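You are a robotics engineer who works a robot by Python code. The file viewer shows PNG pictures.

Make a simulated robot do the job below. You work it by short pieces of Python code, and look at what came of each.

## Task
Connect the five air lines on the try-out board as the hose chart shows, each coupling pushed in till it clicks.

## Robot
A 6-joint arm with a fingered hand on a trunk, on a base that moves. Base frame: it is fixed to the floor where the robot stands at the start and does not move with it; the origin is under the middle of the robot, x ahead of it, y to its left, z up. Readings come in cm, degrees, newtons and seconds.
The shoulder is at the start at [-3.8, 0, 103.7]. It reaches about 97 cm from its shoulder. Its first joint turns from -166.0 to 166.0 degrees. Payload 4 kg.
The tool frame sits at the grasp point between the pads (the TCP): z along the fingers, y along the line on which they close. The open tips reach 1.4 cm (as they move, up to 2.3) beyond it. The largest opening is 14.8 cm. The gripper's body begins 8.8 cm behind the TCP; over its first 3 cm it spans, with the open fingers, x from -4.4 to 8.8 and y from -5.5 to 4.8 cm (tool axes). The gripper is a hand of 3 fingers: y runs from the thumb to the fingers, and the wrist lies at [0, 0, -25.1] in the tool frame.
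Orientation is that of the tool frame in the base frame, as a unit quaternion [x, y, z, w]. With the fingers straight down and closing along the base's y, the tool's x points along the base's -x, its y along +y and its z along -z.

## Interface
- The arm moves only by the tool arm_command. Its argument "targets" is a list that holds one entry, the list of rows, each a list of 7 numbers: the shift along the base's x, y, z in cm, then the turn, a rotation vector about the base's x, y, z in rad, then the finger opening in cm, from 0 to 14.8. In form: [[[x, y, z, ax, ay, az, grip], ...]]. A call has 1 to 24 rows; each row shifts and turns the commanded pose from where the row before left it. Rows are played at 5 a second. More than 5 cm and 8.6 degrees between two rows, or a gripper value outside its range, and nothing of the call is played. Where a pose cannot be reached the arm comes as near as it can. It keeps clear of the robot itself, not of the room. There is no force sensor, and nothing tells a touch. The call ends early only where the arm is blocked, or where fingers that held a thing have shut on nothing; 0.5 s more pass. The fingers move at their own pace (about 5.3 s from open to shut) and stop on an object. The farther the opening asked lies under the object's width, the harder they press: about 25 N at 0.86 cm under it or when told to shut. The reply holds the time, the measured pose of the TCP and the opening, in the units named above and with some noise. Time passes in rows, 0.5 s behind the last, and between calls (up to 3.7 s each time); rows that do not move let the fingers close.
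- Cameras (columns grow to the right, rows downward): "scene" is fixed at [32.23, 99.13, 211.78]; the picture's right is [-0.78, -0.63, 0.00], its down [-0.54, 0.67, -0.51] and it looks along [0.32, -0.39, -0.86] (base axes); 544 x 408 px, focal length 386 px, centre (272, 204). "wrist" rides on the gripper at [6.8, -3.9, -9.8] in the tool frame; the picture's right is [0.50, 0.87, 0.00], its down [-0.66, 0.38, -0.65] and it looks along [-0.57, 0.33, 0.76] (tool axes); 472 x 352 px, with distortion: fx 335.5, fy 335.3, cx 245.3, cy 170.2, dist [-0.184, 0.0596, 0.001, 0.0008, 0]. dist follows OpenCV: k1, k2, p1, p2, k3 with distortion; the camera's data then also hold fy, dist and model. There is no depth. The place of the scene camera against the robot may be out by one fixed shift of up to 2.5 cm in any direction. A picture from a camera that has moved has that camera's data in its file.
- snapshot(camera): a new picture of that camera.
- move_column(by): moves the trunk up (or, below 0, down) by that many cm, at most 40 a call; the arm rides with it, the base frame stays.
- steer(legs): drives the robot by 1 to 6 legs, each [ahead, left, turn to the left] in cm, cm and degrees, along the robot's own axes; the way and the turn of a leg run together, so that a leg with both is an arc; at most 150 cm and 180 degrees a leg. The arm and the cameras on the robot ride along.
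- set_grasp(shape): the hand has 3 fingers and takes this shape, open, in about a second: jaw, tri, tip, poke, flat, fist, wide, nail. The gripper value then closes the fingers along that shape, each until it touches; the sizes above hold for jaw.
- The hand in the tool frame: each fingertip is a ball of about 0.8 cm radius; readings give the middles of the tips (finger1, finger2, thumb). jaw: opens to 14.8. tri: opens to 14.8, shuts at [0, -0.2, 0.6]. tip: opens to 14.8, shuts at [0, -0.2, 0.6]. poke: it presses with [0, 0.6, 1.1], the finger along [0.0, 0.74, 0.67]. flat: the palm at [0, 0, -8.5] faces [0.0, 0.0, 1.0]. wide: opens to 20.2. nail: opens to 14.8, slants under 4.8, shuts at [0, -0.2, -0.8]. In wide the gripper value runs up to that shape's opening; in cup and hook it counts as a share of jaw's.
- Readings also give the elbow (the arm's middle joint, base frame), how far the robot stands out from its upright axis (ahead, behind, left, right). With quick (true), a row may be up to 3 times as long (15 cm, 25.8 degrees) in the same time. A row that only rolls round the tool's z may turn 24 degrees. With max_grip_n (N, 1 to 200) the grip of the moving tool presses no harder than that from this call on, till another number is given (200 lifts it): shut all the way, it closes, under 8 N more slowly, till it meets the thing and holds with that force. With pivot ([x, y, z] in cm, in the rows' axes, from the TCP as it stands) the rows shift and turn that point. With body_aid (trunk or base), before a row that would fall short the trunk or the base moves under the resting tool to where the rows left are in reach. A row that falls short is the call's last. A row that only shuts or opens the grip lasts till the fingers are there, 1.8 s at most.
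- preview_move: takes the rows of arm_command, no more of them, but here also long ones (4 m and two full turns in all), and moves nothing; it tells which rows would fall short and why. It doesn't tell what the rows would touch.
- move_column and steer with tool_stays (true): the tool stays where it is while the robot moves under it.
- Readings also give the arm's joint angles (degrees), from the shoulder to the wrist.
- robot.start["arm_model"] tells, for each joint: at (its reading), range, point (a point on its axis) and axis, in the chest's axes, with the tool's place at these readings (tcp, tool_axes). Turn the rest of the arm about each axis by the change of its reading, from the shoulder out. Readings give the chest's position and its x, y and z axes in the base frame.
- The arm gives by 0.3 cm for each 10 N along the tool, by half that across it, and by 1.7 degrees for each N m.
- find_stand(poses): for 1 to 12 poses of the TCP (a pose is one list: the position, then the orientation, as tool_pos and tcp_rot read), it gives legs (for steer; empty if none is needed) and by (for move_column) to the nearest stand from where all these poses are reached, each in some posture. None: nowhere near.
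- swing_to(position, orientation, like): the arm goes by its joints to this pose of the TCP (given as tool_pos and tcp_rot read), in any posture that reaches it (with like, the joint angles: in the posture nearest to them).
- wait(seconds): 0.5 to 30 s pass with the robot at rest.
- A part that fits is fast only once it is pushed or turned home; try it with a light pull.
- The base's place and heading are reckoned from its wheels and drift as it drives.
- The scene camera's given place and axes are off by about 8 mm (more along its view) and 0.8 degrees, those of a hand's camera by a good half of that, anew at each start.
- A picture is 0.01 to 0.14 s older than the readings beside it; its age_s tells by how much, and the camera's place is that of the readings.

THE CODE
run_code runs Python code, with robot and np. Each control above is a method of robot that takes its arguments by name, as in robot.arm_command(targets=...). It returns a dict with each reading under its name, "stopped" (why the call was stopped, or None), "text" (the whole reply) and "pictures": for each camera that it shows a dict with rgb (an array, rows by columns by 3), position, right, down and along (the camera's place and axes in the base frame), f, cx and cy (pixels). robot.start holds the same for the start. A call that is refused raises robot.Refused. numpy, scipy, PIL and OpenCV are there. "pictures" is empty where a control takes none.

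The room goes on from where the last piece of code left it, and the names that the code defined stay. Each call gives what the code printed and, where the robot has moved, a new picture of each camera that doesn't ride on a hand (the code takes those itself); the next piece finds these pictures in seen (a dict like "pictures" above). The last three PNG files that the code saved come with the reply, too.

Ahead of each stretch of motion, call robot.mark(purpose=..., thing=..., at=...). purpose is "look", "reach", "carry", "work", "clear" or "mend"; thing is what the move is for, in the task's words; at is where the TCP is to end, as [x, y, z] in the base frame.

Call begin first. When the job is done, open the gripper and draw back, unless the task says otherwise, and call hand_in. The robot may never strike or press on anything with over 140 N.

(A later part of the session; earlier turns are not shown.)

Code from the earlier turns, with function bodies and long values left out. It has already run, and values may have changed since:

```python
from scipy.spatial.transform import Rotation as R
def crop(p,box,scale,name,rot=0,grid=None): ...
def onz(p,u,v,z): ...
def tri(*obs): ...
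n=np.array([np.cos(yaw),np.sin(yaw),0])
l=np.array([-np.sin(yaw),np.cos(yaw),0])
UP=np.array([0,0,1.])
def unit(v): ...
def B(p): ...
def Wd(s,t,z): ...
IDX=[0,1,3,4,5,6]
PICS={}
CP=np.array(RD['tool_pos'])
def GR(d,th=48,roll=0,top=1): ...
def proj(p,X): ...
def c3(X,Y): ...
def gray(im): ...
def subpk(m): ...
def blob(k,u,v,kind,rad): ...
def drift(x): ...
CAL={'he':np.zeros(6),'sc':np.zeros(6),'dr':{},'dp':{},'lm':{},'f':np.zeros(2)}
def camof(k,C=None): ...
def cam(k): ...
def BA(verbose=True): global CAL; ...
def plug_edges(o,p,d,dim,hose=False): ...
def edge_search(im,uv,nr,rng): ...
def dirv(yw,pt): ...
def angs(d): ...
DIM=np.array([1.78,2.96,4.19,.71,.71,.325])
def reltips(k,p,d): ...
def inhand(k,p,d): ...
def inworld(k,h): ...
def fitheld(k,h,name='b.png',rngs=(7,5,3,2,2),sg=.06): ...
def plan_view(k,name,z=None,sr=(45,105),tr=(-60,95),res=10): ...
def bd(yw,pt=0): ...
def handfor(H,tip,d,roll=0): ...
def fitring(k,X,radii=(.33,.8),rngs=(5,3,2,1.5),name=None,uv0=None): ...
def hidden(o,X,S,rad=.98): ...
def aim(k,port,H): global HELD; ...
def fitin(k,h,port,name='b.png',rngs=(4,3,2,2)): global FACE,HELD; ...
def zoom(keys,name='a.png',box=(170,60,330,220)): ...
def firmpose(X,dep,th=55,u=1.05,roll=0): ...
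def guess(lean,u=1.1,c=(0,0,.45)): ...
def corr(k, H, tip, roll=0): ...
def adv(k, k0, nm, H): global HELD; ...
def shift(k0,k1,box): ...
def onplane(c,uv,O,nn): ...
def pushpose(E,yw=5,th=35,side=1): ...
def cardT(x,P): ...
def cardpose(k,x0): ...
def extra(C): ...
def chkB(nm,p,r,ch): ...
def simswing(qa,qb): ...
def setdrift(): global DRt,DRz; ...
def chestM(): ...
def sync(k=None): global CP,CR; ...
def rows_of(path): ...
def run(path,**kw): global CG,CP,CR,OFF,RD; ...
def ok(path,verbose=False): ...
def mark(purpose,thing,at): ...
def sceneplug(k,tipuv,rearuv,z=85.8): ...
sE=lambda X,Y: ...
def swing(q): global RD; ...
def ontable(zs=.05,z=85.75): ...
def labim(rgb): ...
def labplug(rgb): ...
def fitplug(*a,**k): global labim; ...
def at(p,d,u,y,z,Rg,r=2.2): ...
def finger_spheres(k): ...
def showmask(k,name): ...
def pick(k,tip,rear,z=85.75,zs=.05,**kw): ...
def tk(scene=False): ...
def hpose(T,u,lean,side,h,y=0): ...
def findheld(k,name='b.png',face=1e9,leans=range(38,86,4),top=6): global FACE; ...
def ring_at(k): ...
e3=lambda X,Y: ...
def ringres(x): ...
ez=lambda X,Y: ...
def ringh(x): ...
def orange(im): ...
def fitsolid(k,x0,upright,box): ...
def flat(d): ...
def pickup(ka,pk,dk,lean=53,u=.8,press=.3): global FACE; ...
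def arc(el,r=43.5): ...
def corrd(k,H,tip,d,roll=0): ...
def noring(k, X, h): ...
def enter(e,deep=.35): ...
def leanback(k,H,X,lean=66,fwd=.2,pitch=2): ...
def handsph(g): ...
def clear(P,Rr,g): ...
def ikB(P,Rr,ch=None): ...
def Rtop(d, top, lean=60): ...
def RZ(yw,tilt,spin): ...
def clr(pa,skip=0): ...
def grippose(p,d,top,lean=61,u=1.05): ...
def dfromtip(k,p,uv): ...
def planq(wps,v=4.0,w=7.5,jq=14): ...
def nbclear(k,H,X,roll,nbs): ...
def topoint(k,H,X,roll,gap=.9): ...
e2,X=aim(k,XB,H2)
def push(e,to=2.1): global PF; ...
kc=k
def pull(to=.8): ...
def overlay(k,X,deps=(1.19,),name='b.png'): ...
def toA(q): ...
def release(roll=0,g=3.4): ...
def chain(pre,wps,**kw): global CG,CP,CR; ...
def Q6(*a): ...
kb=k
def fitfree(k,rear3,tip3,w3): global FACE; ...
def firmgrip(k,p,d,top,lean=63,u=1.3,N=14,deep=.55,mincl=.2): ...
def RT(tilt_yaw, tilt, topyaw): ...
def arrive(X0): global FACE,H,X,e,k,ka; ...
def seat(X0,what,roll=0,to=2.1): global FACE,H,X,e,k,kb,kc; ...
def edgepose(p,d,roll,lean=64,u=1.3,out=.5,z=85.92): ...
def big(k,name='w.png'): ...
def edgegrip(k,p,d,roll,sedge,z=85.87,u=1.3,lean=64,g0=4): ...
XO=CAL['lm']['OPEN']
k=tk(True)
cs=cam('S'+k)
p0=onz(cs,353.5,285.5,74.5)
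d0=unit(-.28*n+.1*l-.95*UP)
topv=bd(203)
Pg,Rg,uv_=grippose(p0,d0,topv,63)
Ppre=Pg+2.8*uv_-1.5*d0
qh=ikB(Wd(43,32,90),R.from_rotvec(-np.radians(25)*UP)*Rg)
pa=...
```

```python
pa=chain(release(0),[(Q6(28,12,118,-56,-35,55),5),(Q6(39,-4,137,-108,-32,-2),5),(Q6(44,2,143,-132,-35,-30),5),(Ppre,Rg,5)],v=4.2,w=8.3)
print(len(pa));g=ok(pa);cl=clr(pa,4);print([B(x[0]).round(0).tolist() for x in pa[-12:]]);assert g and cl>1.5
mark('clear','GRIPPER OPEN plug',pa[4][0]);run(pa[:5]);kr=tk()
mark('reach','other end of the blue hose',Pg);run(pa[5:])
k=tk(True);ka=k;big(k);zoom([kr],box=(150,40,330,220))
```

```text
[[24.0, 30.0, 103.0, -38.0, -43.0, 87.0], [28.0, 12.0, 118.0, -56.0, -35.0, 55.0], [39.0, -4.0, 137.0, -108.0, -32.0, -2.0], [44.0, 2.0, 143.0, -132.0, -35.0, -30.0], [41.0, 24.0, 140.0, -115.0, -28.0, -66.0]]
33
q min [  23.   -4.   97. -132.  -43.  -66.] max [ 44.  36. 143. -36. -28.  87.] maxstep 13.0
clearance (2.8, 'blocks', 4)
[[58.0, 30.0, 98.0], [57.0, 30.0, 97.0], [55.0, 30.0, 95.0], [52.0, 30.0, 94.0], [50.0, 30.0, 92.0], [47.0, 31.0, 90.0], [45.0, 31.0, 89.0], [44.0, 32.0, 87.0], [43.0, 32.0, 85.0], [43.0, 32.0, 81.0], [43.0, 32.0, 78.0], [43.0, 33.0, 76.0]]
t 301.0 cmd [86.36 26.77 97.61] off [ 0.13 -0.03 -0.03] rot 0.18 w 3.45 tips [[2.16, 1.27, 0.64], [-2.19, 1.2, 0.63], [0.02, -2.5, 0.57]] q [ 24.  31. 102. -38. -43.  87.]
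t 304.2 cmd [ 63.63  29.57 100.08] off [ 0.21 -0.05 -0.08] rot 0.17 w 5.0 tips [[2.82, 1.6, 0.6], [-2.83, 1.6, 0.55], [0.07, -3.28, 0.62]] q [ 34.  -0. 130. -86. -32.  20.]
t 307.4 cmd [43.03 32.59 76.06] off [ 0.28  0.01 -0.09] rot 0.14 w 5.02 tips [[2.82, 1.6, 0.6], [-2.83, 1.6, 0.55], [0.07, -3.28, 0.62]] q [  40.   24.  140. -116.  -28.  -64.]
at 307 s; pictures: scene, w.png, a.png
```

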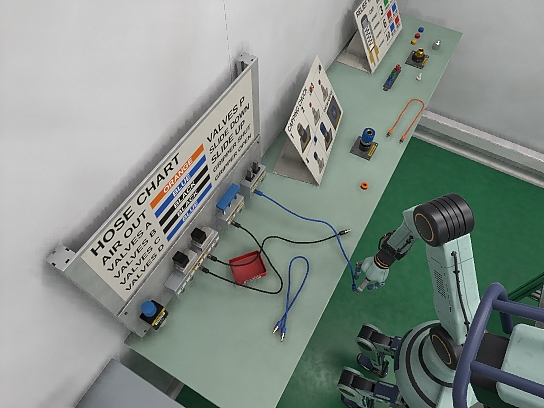

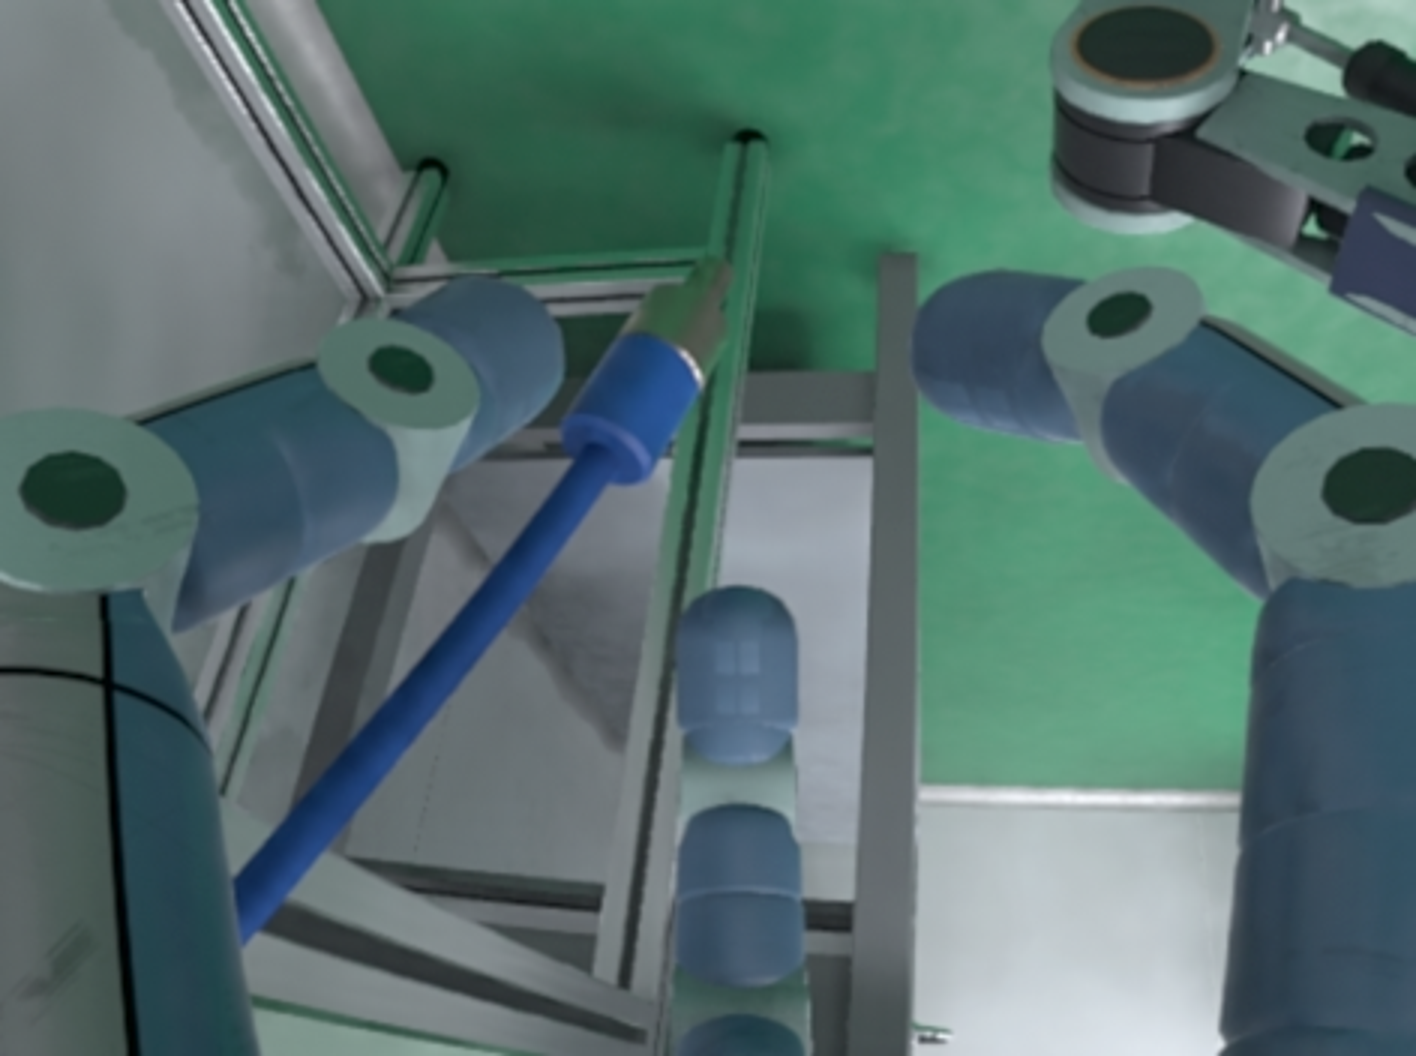

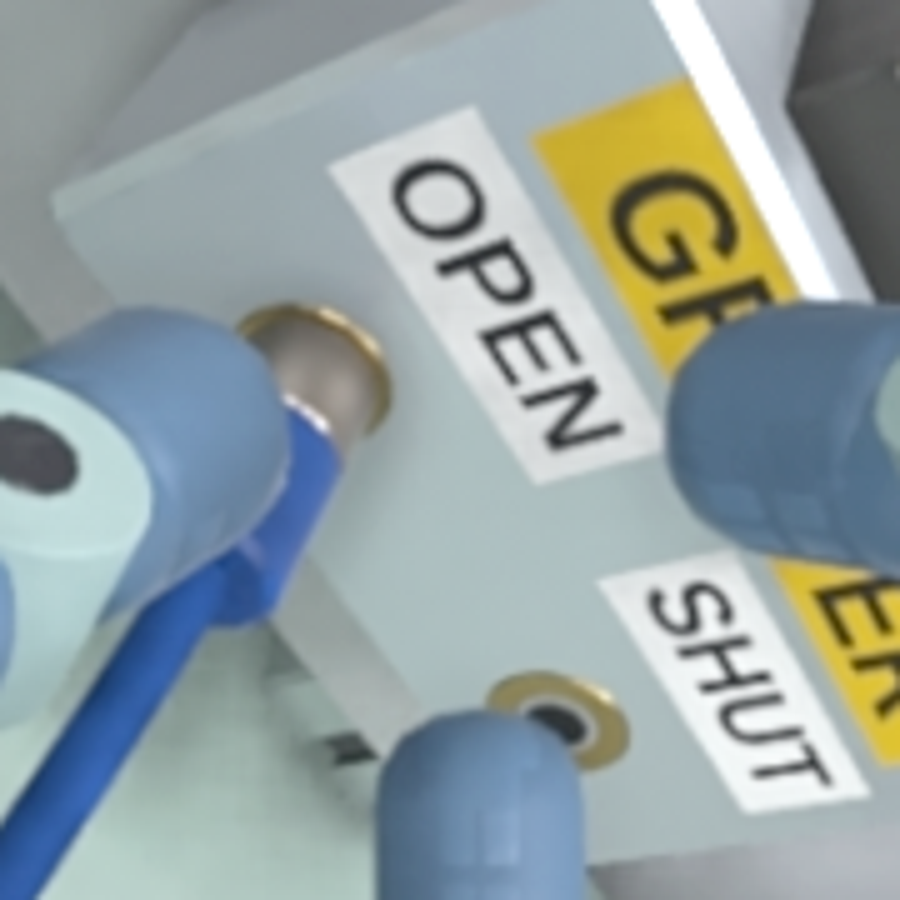

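```python
p,d=fitfree(k,(608,448),(718,270),101);assert np.linalg.norm(p-p0)<1.2 and d@d0>.98
firmgrip(k,p,d,topv)
k=tk();H=findheld(k);zoom([k])
```

```text
fit rear [45.67 33.73 74.5 ] yaw/pitch [167.18 -73.21] sd [0.02 0.07 0.05 2.08 0.2 ] n [82] med 0.62 []
[-0.27  0.11 -0.96]
q min [  36.   24.  138. -116.  -28.  -72.] max [  41.   28.  140. -106.  -27.  -64.] maxstep 3.0
clearance (1.8, 'bench', 4)
t 309.9 cmd [45.52 33.92 73.72] off [ 0.14 -0.03 -0.02] rot 0.27 w 2.16 tips [[0.97, 0.54, 0.27], [-1.09, 0.58, 0.34], [-0.07, -1.41, 0.44]] q [  36.   28.  137. -107.  -27.  -69.]
search [ 0.86 63.67 -1.39  0.59  0.02] 0.7976422794636636
fit rear [46.08 33.69 74.46] yaw/pitch [161.09 -71.23] sd [0.02 0.08 0.04 2.27 0.27] n [35] med 0.69 []
tips rel. plug (along,left,up) [[1.55, 0.79, 0.71], [0.87, -1.16, 0.6], [0.81, 0.09, -1.26]]
in hand [-0.37 -0.42 -0.64] [0.36 0.27 0.89] tip [1.15 0.7  3.1 ] lean 63.2 side -2.7
at 310 s; pictures: scene, c.png, b.png, a.png
```

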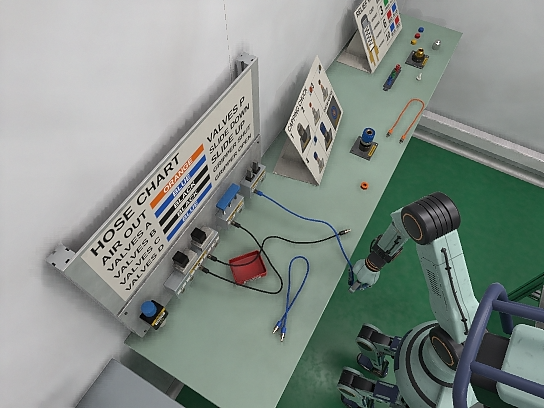

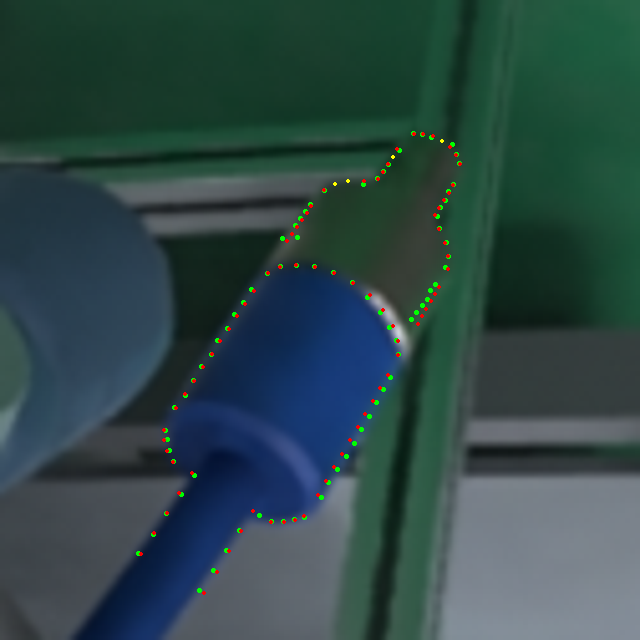

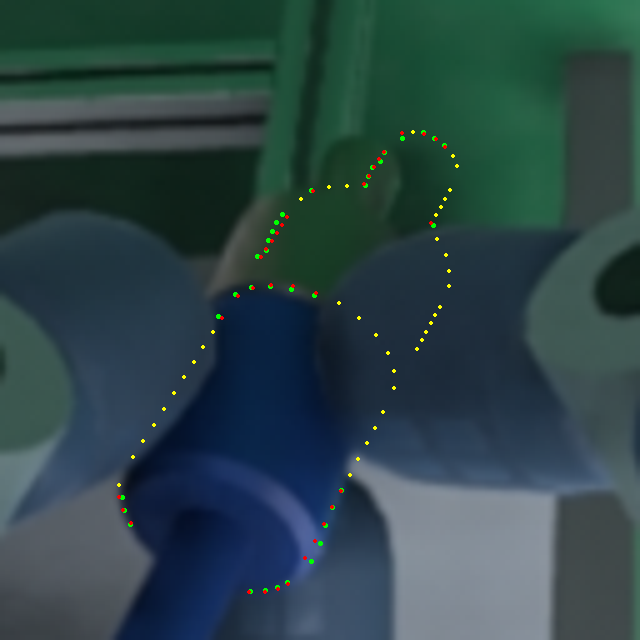

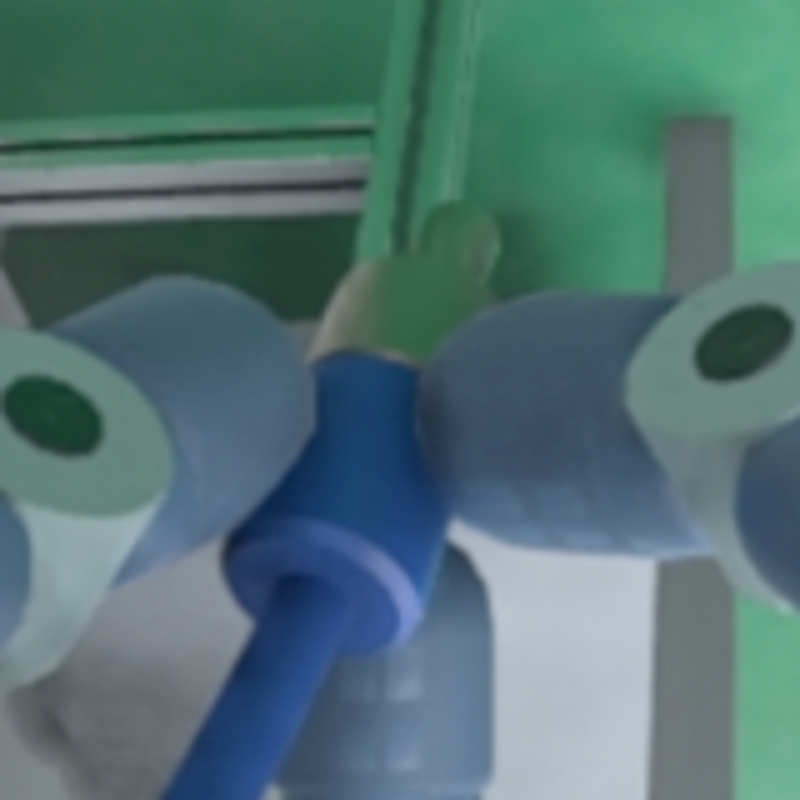

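```python
H0=(np.array([-.38,-.42,-.66]),unit([.26,.19,.945]));FACE=1e9;H=fitheld(k,H0,rngs=(3,2,2))
XD=CAL['lm']['D'];print({r:nbclear(k,H,XD,r,['C']) for r in(-25,0,20,30)});roll=28
Pend,Rend=handfor(H,XD-2.5*n+1.2*UP,n,roll)
wps=[(Q6(40,14,142,-120,-30,-52),None),(Q6(42,1,141,-122,-34,-22),None),(Q6(26,-9,134,-85,-24,0),None),(Q6(6,-2,125,-45,-22,55),None),(Q6(-1,13,117,-14,-30,76),None),(Pend,Rend,None)]
pa=planq(wps,v=3.6,w=8);print(len(pa));g=ok(pa,True);cl=clr(pa);assert g and cl>1 and len(pa)<45 and H[1]@H0[1]>.995
mark('carry','blue hose to VALVES D',XD-3*n);run(pa);arrive(XD)
```

```text
fit rear [45.99 33.68 74.47] yaw/pitch [130.5  -77.03] sd [0.01 0.06 0.03 2.28 0.4 ] n [40] med 0.6 []
tips rel. plug (along,left,up) [[1.35, 1.19, 0.28], [0.92, -0.65, 1.1], [0.95, -0.48, -1.13]]
in hand [-0.31 -0.35 -0.67] [0.24 0.16 0.96] tip [0.72 0.31 3.34] lean 73.1 side -0.8
{-25: ([(np.float64(1.83), np.float64(0.34))], np.float64(90.5)), 0: ([(np.float64(0.9), np.float64(-0.19))], np.float64(91.9)), 20: ([(np.float64(0.52), np.float64(-0.46))], np.float64(90.7)), 30: ([(np.float64(0.55), np.float64(-0.02))], np.float64(90.1))}
[[36.0, 28.0, 138.0, -106.0, -27.0, -70.0], [40.0, 14.0, 142.0, -120.0, -30.0, -52.0], [42.0, 1.0, 141.0, -122.0, -34.0, -22.0], [26.0, -9.0, 134.0, -85.0, -24.0, 0.0], [6.0, -2.0, 125.0, -45.0, -22.0, 55.0], [-1.0, 13.0, 117.0, -14.0, -30.0, 76.0], [-2.0, 28.0, 114.0, -9.0, -48.0, 93.0]]
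33
q min [  -2.   -9.  114. -122.  -48.  -69.] max [ 42.  28. 142.  -9. -22.  93.] maxstep 10.0
2 tcp [45. 33. 81.] q [  40.   13.  142. -120.  -30.  -50.] wr [ 39.  27. 105.] el [ 31.  39. 137.]  
5 tcp [48. 31. 89.] q [  42.    1.  141. -122.  -34.  -23.] wr [ 39.  27. 112.] el [ 26.  43. 140.]  
8 tcp [55. 31. 96.] q [  36.   -6.  138. -108.  -29.  -10.] wr [ 41.  30. 116.] el [ 22.  46. 141.]  
11 tcp [ 63.  34. 103.] q [ 27.  -9. 134. -88. -24.  -2.] wr [ 44.  33. 119.] el [ 21.  47. 141.]  
14 tcp [ 67.  38. 106.] q [ 20.  -8. 132. -74. -23.  13.] wr [ 46.  36. 120.] el [ 21.  47. 141.]  
17 tcp [ 70.  42. 107.] q [ 14.  -7. 129. -64. -22.  29.] wr [ 49.  39. 120.] el [ 22.  47. 141.]  
20 tcp [ 72.  45. 107.] q [  9.  -4. 127. -54. -22.  45.] wr [ 51.  41. 120.] el [ 23.  46. 140.]  
23 tcp [ 75.  48. 108.] q [  5.  -1. 124. -41. -22.  58.] wr [ 53.  44. 119.] el [ 26.  46. 140.]  
26 tcp [ 79.  50. 107.] q [  1.   5. 120. -24. -25.  67.] wr [ 56.  46. 116.] el [ 29.  46. 139.]  
29 tcp [ 83.  51. 102.] q [ -1.  16. 116. -12. -33.  80.] wr [ 60.  47. 110.] el [ 36.  47. 135.]  
32 tcp [85. 51. 95.] q [ -2.  28. 114.  -9. -48.  93.] wr [ 61.  48. 102.] el [ 42.  47. 131.]  
clearance (2.0, 'bench', 0)
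t 313.8 cmd [ 68.96  40.43 106.73] off [0.36 0.17 0.13] rot 0.28 w 2.07 tips [[0.97, 0.54, 0.27], [-1.09, 0.58, 0.34], [0.01, -1.5, 0.44]] q [ 16.  -7. 130. -67. -22.  24.]
t 317.5 cmd [85.31 51.41 95.48] off [0.24 0.06 0.02] rot 0.15 w 1.97 tips [[1.11, 0.58, 0.3], [-1.09, 0.58, 0.34], [0.01, -1.5, 0.44]] q [ -2.  28. 113.  -9. -48.  93.]
fit rear [85.03 51.65 95.13] yaw/pitch [10.18  2.7 ] sd [0.05 0.01 0.06 0.25 0.54] n [48] med 0.52 []
tips rel. plug (along,left,up) [[1.25, -0.69, 1.35], [0.65, -0.8, -0.76], [0.76, 1.33, 0.24]]
in hand [-0.51 -0.29 -0.39] [0.29 0.14 0.95] tip [0.71 0.31 3.57] lean 71.1 side 1.2
ring w104 [91.23 51.63 94.15] [0.52 0.85] 45 0.05 [258.16  95.05]
port - tip [ 2.01 -0.08 -1.18] dir [1.   0.01 0.05]
at 317 s; pictures: scene, b.png, w.png, s.png
```

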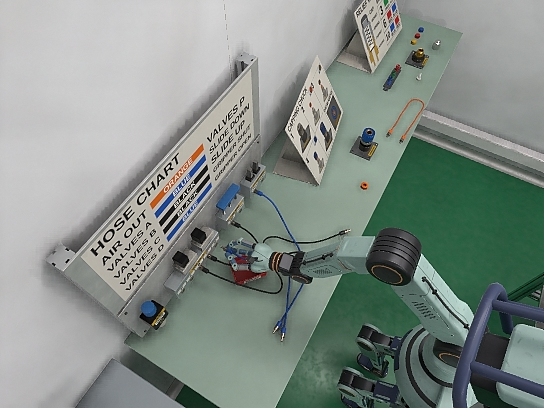

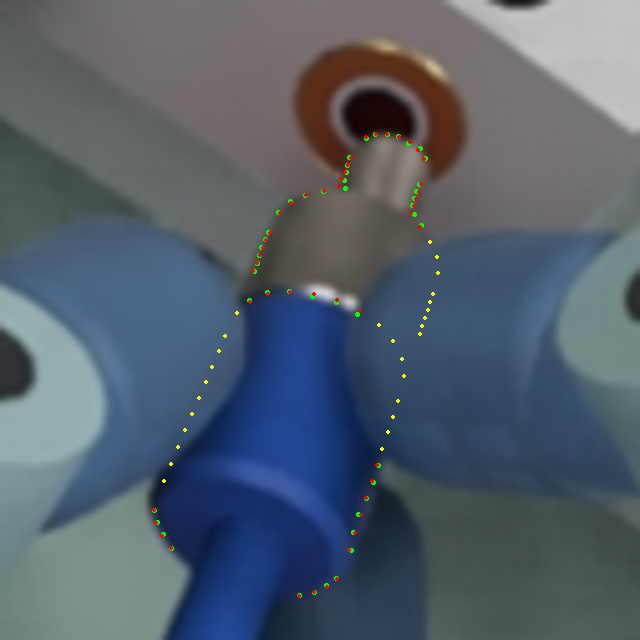

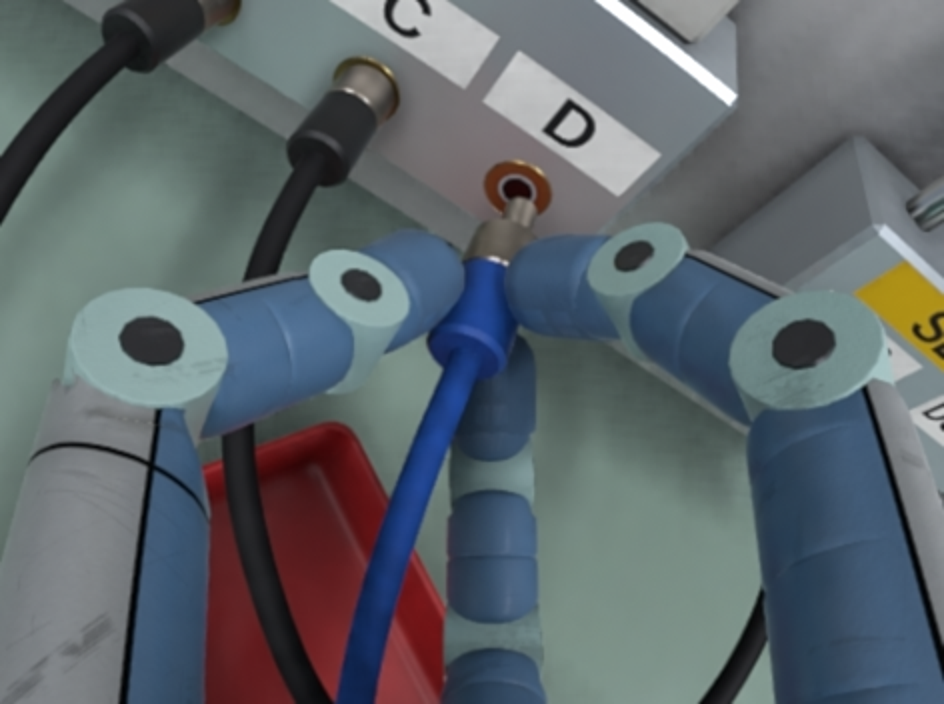

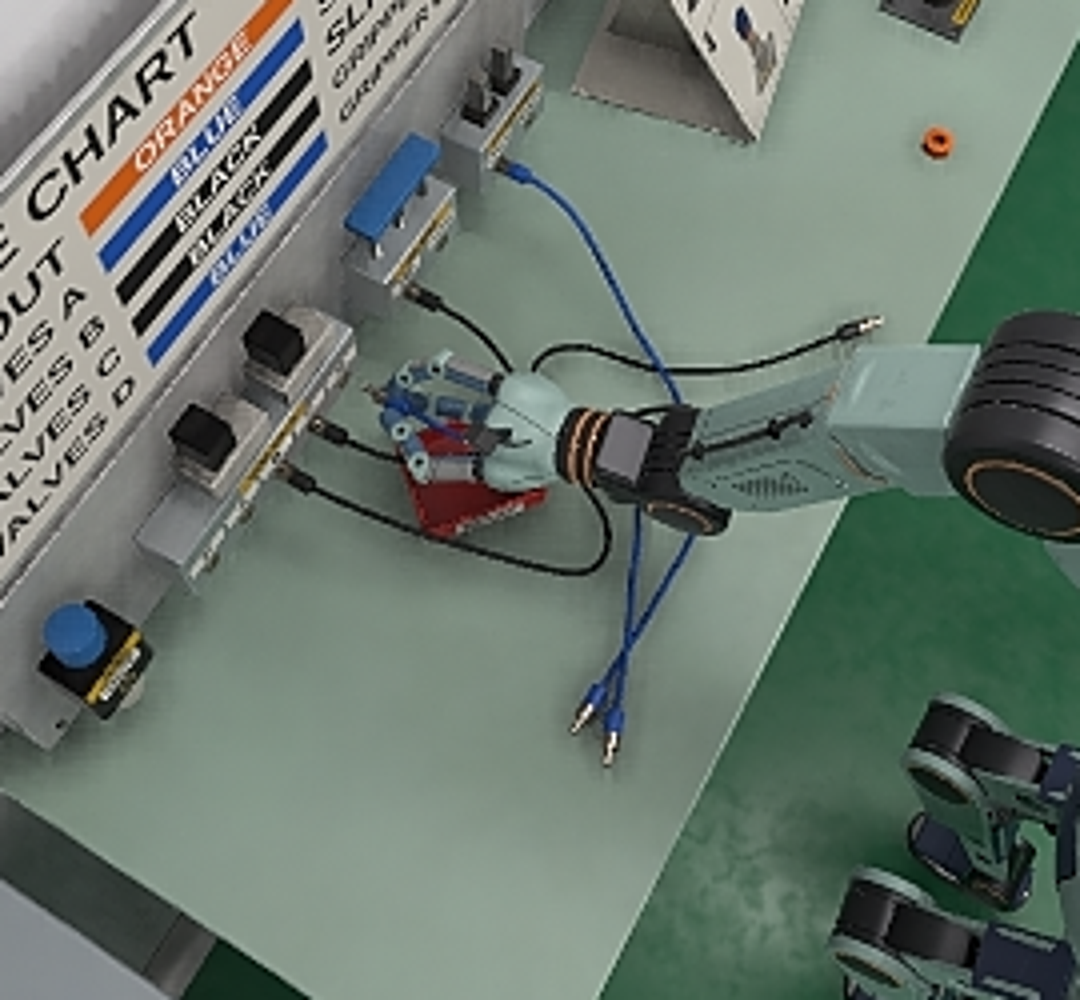

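```python
def fitheld3(k,h,name='b.png',rngs=(3,2,2),sg=.05):
    c=cam(k);T=c['P']+c['Rt'].apply(PICS[k]['rd']['fingertips'])
    def pr(p,d):
        D=[np.linalg.norm(np.cross(t-p,d)) for t in T];return [(D[1]-D[2])/2/sg,(D[0]-.08-(D[1]+D[2])/2)/1.5/sg]*2
    p,d=fitplug([k],*inworld(k,h),prior=pr,name=name,rngs=rngs);reltips(k,p,d);h=inhand(k,p,d);print('in hand',h[0],h[1],'tip',h[0]+DIM[2]*h[1]);return h
FACE=1e9;kn=noring(k,X,H);Ha=fitheld(kn,H,rngs=(3,2,2));Hb=fitheld3(kn,H);aim(k,XD,Ha);e,X=aim(k,XD,Hb);zoom(['w103',k]) if 'w103' in PICS else None
```

```text
fit rear [85.03 51.64 95.12] yaw/pitch [10.45  2.88] sd [0.05 0.01 0.06 0.24 0.58] n [49] med 0.51 []
tips rel. plug (along,left,up) [[1.25, -0.69, 1.35], [0.64, -0.79, -0.76], [0.77, 1.33, 0.24]]
in hand [-0.51 -0.29 -0.39] [0.29 0.14 0.95] tip [0.71 0.29 3.58] lean 71.1 side 1.5
fit rear [84.93 51.68 95.26] yaw/pitch [10.12  1.87] sd [0.04 0.01 0.05 0.23 0.51] n [48] med 0.53 []
tips rel. plug (along,left,up) [[1.32, -0.72, 1.24], [0.76, -0.83, -0.89], [0.85, 1.3, 0.12]]
in hand [-0.4  -0.34 -0.51] [0.28 0.14 0.95] tip [0.75 0.26 3.47]
ring w104 [91.23 51.63 94.15] [0.52 0.85] 46 0.05 [258.16  95.05]
port - tip [ 2.01 -0.1  -1.19] dir [1.   0.02 0.05]
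ring w104 [91.23 51.63 94.15] [0.52 0.85] 46 0.05 [258.16  95.05]
port - tip [ 2.11 -0.11 -1.25] dir [1.   0.01 0.03]
at 317 s; pictures: b.png, a.png
```

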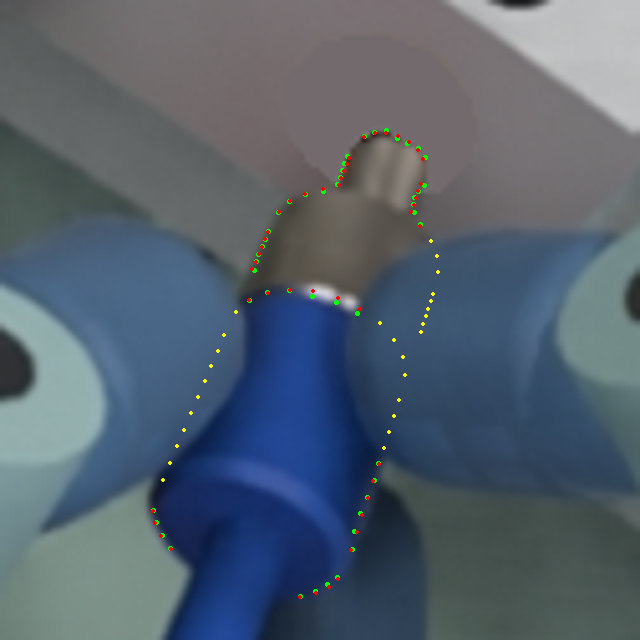

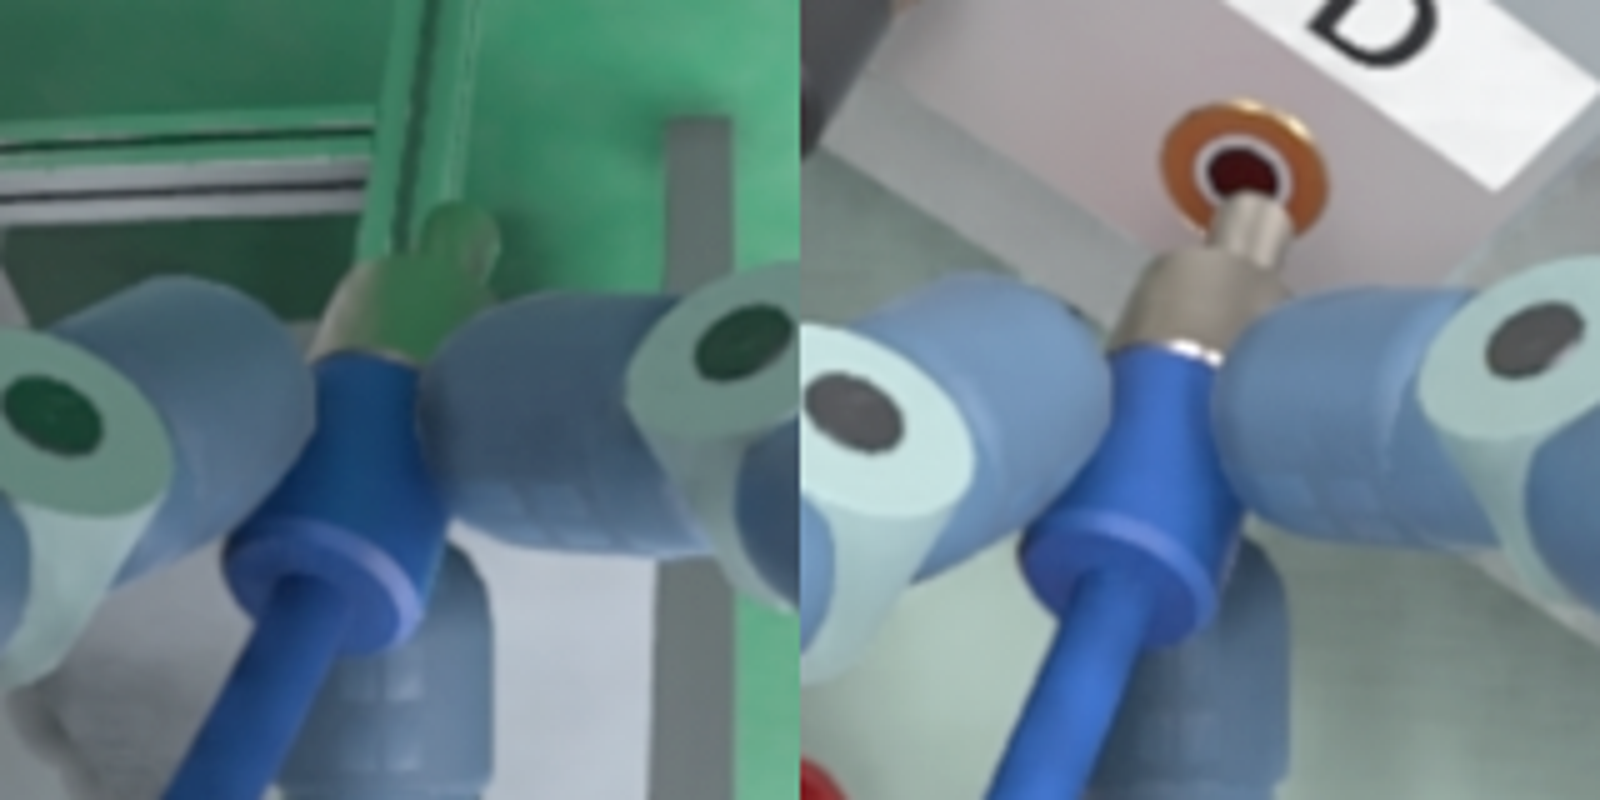

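```python
Xc,res=tri((cam(k),168.5,211.5),(cam('S'+k),229,259.5));print('bin corner',B(Xc),res);assert Xc[2]<89.5
def seat(X0,what,roll=0,to=2.1):
    global k,kb,kc,H,e,X,FACE
    topoint(k,H,X,roll)
    k=tk();kb=k;e1,X=aim(k,X0,H);FACE=1e9;H2=fitheld3(noring(k,X,H),H,rngs=(2,2,1.5));e2,X=aim(k,X0,H2);zoom([k])
    assert np.linalg.norm(e1-e2)<.17 and np.linalg.norm(e2-(e2@n)*n)<.35
    H=H2;e=(e1+2*e2)/3;o0=OFF[0];mark('work',what,CP+e+1.2*n);push(e,to);o1=OFF[0]
    kc=tk();pull();k=tk(True);zoom([kb,kc,k]);print('advance pushed %.2f, pulled %.2f'%(to+o1-o0,.8+OFF[0]-o0))
H=Hb;seat(XD,'blue hose into VALVES D',roll)
```

```text
bin corner [86.25 52.27 88.45] [0.12, 0.12]
q min [ -2.  28. 111.  -9. -48.  93.] max [ -2.  30. 113.  -8. -45.  93.] maxstep 2.0
t 318.4 cmd [86.52 51.35 94.35] off [0.17 0.13 0.  ] rot 0.16 w 1.97 tips [[1.11, 0.58, 0.3], [-1.09, 0.58, 0.34], [0.01, -1.5, 0.44]] q [ -2.  30. 110.  -8. -44.  93.]
ring w105 [91.23 51.59 94.14] [0.52 0.85] 52 0.05 [267.02  91.55]
port - tip [ 0.98 -0.11  0.01] dir [ 1. -0. -0.]
fit rear [86.05 51.72 94.14] yaw/pitch [9.06 0.16] sd [0.04 0.01 0.05 0.22 0.44] n [48] med 0.49 []
tips rel. plug (along,left,up) [[1.34, -0.72, 1.23], [0.77, -0.84, -0.89], [0.86, 1.3, 0.1]]
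in hand [-0.4  -0.35 -0.53] [0.28 0.15 0.95] tip [0.77 0.27 3.45]
ring w105 [91.23 51.59 94.14] [0.52 0.85] 52 0.05 [267.02  91.55]
port - tip [ 0.99 -0.11 -0.01] dir [ 1. -0.  0.]
t 320.6 cmd [89.61 51.24 94.35] off [-0.44  0.01  0.09] rot 0.29 w 2.21 tips [[0.96, 0.58, 0.3], [-1.12, 0.44, 0.29], [-0.01, -1.46, 0.3]] q [ -2.  32. 104.  -9. -41.  94.]
t 321.8 cmd [88.31 51.24 94.35] off [0.66 0.09 0.01] rot 0.38 w 2.13 tips [[1.12, 0.68, 0.43], [-1.12, 0.63, 0.34], [-0.01, -1.46, 0.3]] q [ -2.  32. 106.  -8. -42.  93.]
advance pushed 1.50, pulled 1.29
at 322 s; pictures: scene, b.png, a.png
```

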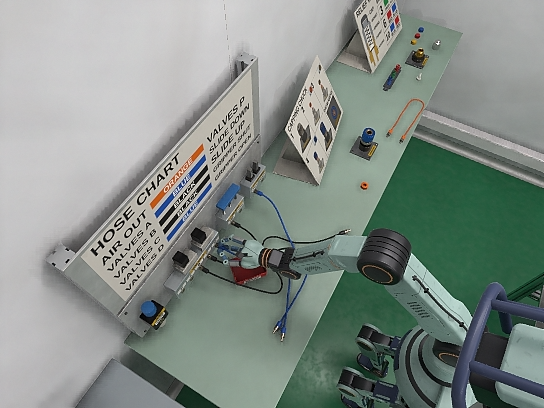

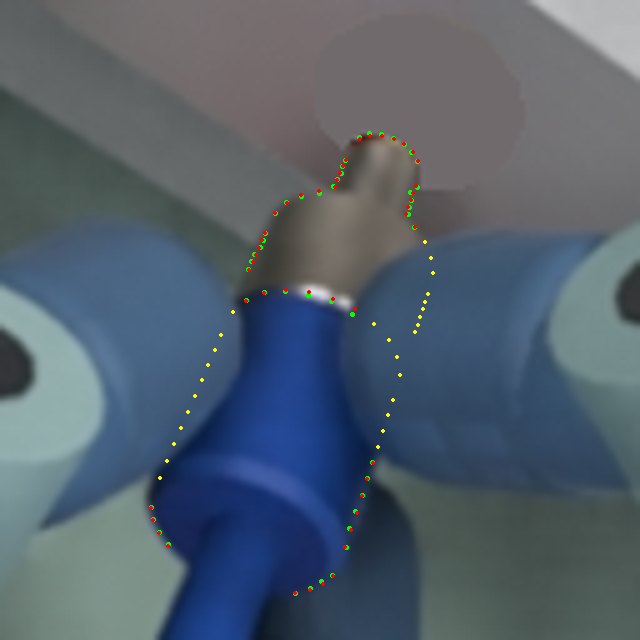

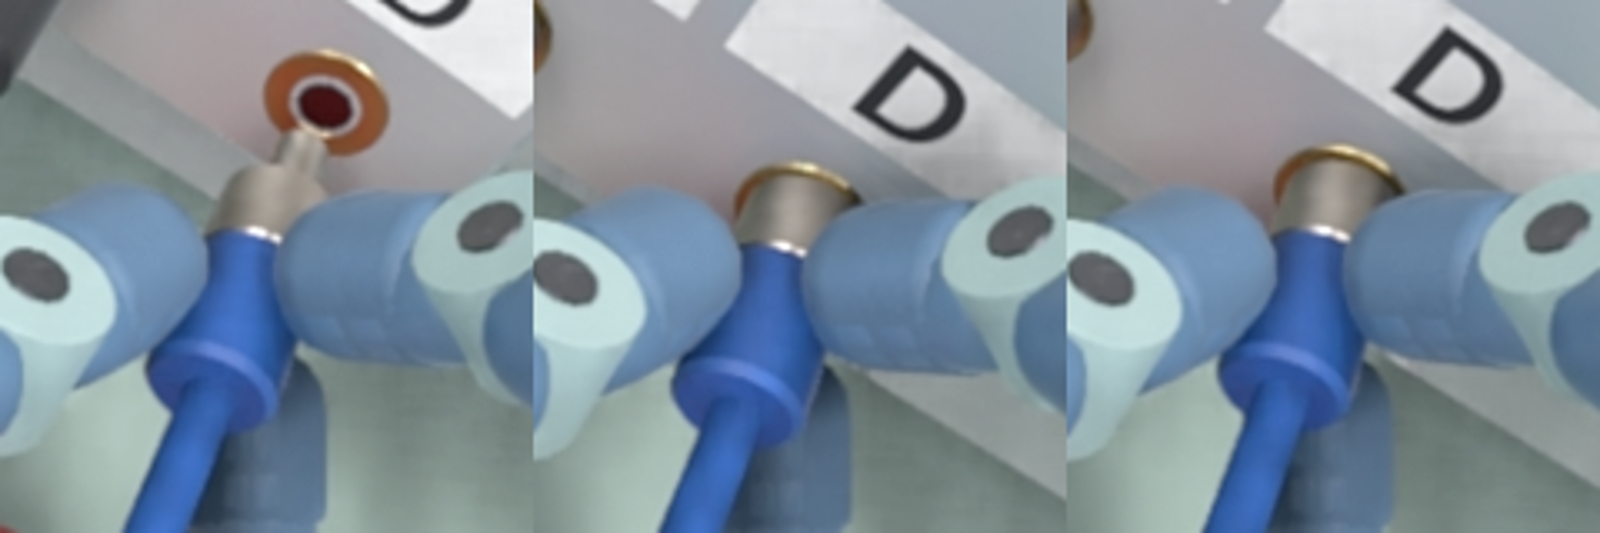

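```python
cs=cam('S'+k);crop(np.clip((cs['rgb']/255.)**.7*290,0,255).astype(np.uint8),(255,290,315,350),12,'s.png',grid=10)
p0,d0=sceneplug('S'+k,(281.3,340.5),(283.3,327.3))
Rg=GR(d0,50);Ppre=at(p0,d0,.2,0,89.3,Rg,2.15)
pa=chain(release(roll),[(Q6(-4,8,124,-30,-28,90),2.7),(Ppre+5*UP-2*d0,GR(bd(95),50),2.7),(Ppre,Rg,2.7)],v=4.2,w=8.2)
print(len(pa));g=ok(pa,True);cl=clr(pa,4)
```

```text
rear [59.79 62.41 85.8 ] yaw 109.53672221723919 len 4.079791185424162
[[0.0, 26.0, 111.0, -12.0, -42.0, 96.0], [-4.0, 8.0, 124.0, -30.0, -28.0, 90.0], [6.0, 17.0, 111.0, -124.0, -68.0, 104.0], [2.0, 27.0, 104.0, -131.0, -71.0, 98.0]]
23
q min [  -4.    8.  104. -131.  -71.   90.] max [  6.  32. 124.  -8. -28. 104.] maxstep 9.0
2 tcp [89. 51. 95.] q [ -2.  31. 107.  -9. -42.  94.] wr [ 65.  48. 102.] el [ 43.  47. 129.]  
5 tcp [85. 51. 98.] q [ -1.  23. 113. -13. -40.  95.] wr [ 62.  47. 106.] el [ 40.  47. 133.]  
8 tcp [ 77.  56. 102.] q [ -4.   9. 124. -27. -28.  90.] wr [ 55.  49. 113.] el [ 32.  47. 138.]  
11 tcp [ 75.  60. 102.] q [ -2.   9. 123. -52. -33.  92.] wr [ 56.  48. 113.] el [ 32.  47. 138.]  
14 tcp [ 71.  63. 101.] q [  1.  10. 120. -80. -45.  97.] wr [ 57.  46. 113.] el [ 33.  46. 137.]  
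17 tcp [65. 63. 98.] q [   4.   13.  116. -106.  -58.  102.] wr [ 59.  43. 113.] el [ 34.  46. 136.]  
20 tcp [60. 61. 94.] q [   5.   20.  108. -127.  -70.  103.] wr [ 63.  42. 110.] el [ 38.  45. 134.]  
22 tcp [60. 63. 91.] q [   2.   27.  104. -131.  -71.   98.] wr [ 66.  45. 107.] el [ 41.  46. 131.]  
clearance (2.5, 'blocks', 4)
at 322 s; pictures: scene, s.png
```

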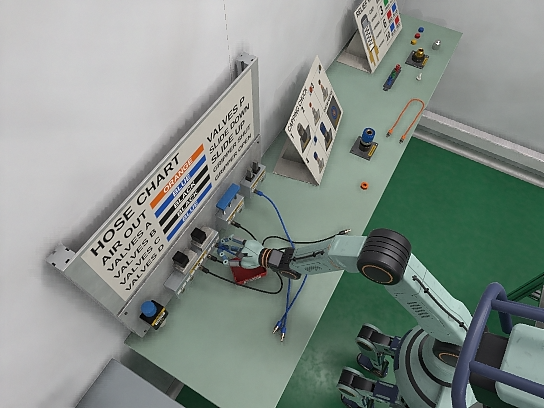

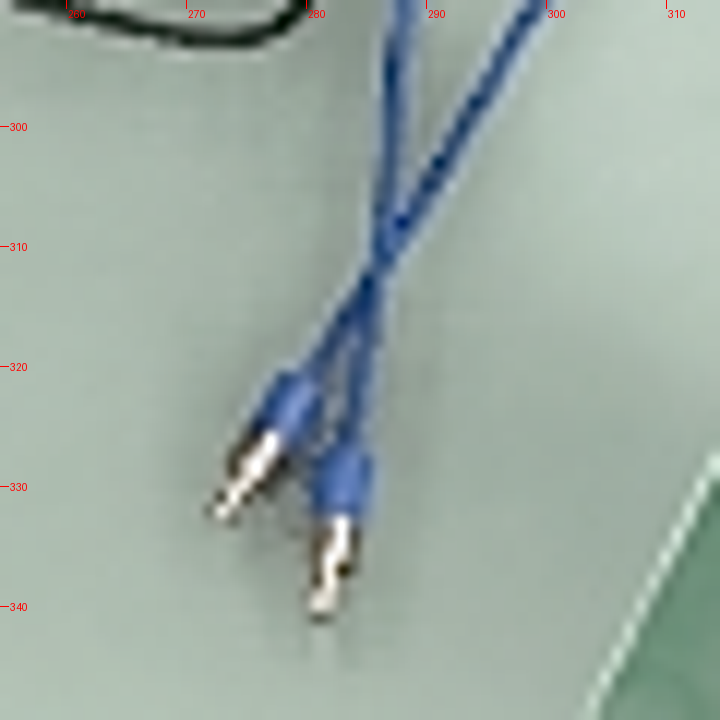

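```python
assert g
mark('clear','VALVES D plug',pa[4][0]);run(pa[:5]);kr=tk()
mark('reach','second blue hose plug',Ppre-3.5*UP);run(pa[5:])
k=tk(True);ka=k;big(k);FACE=1e9;p,d=fitplug([k],p0,d0,prior=ontable(.1,85.75),hose=True,rngs=(9,6,4,2,2));crop(cam('S'+k),(180,170,400,360),5,'s.png')
```

```text
t 323.8 cmd [86.43 49.73 97.17] off [ 0.28 -0.02 -0.  ] rot 0.17 w 3.42 tips [[2.07, 1.2, 0.63], [-2.14, 1.23, 0.44], [-0.01, -2.46, 0.62]] q [ -0.  26. 110. -11. -41.  96.]
t 327.8 cmd [59.65 62.82 90.51] off [ 0.17  0.17 -0.02] rot 0.19 w 2.83 tips [[1.91, 1.1, 0.47], [-1.84, 1.1, 0.62], [0.02, -2.08, 0.6]] q [   2.   27.  103. -131.  -72.   98.]
fit rear [60.25 62.41 85.78] yaw/pitch [125.62   0.24] sd [0.02 0.04 0.07 0.4  0.59] n [31] med 0.54 []
at 328 s; pictures: scene, w.png, c.png, s.png
```

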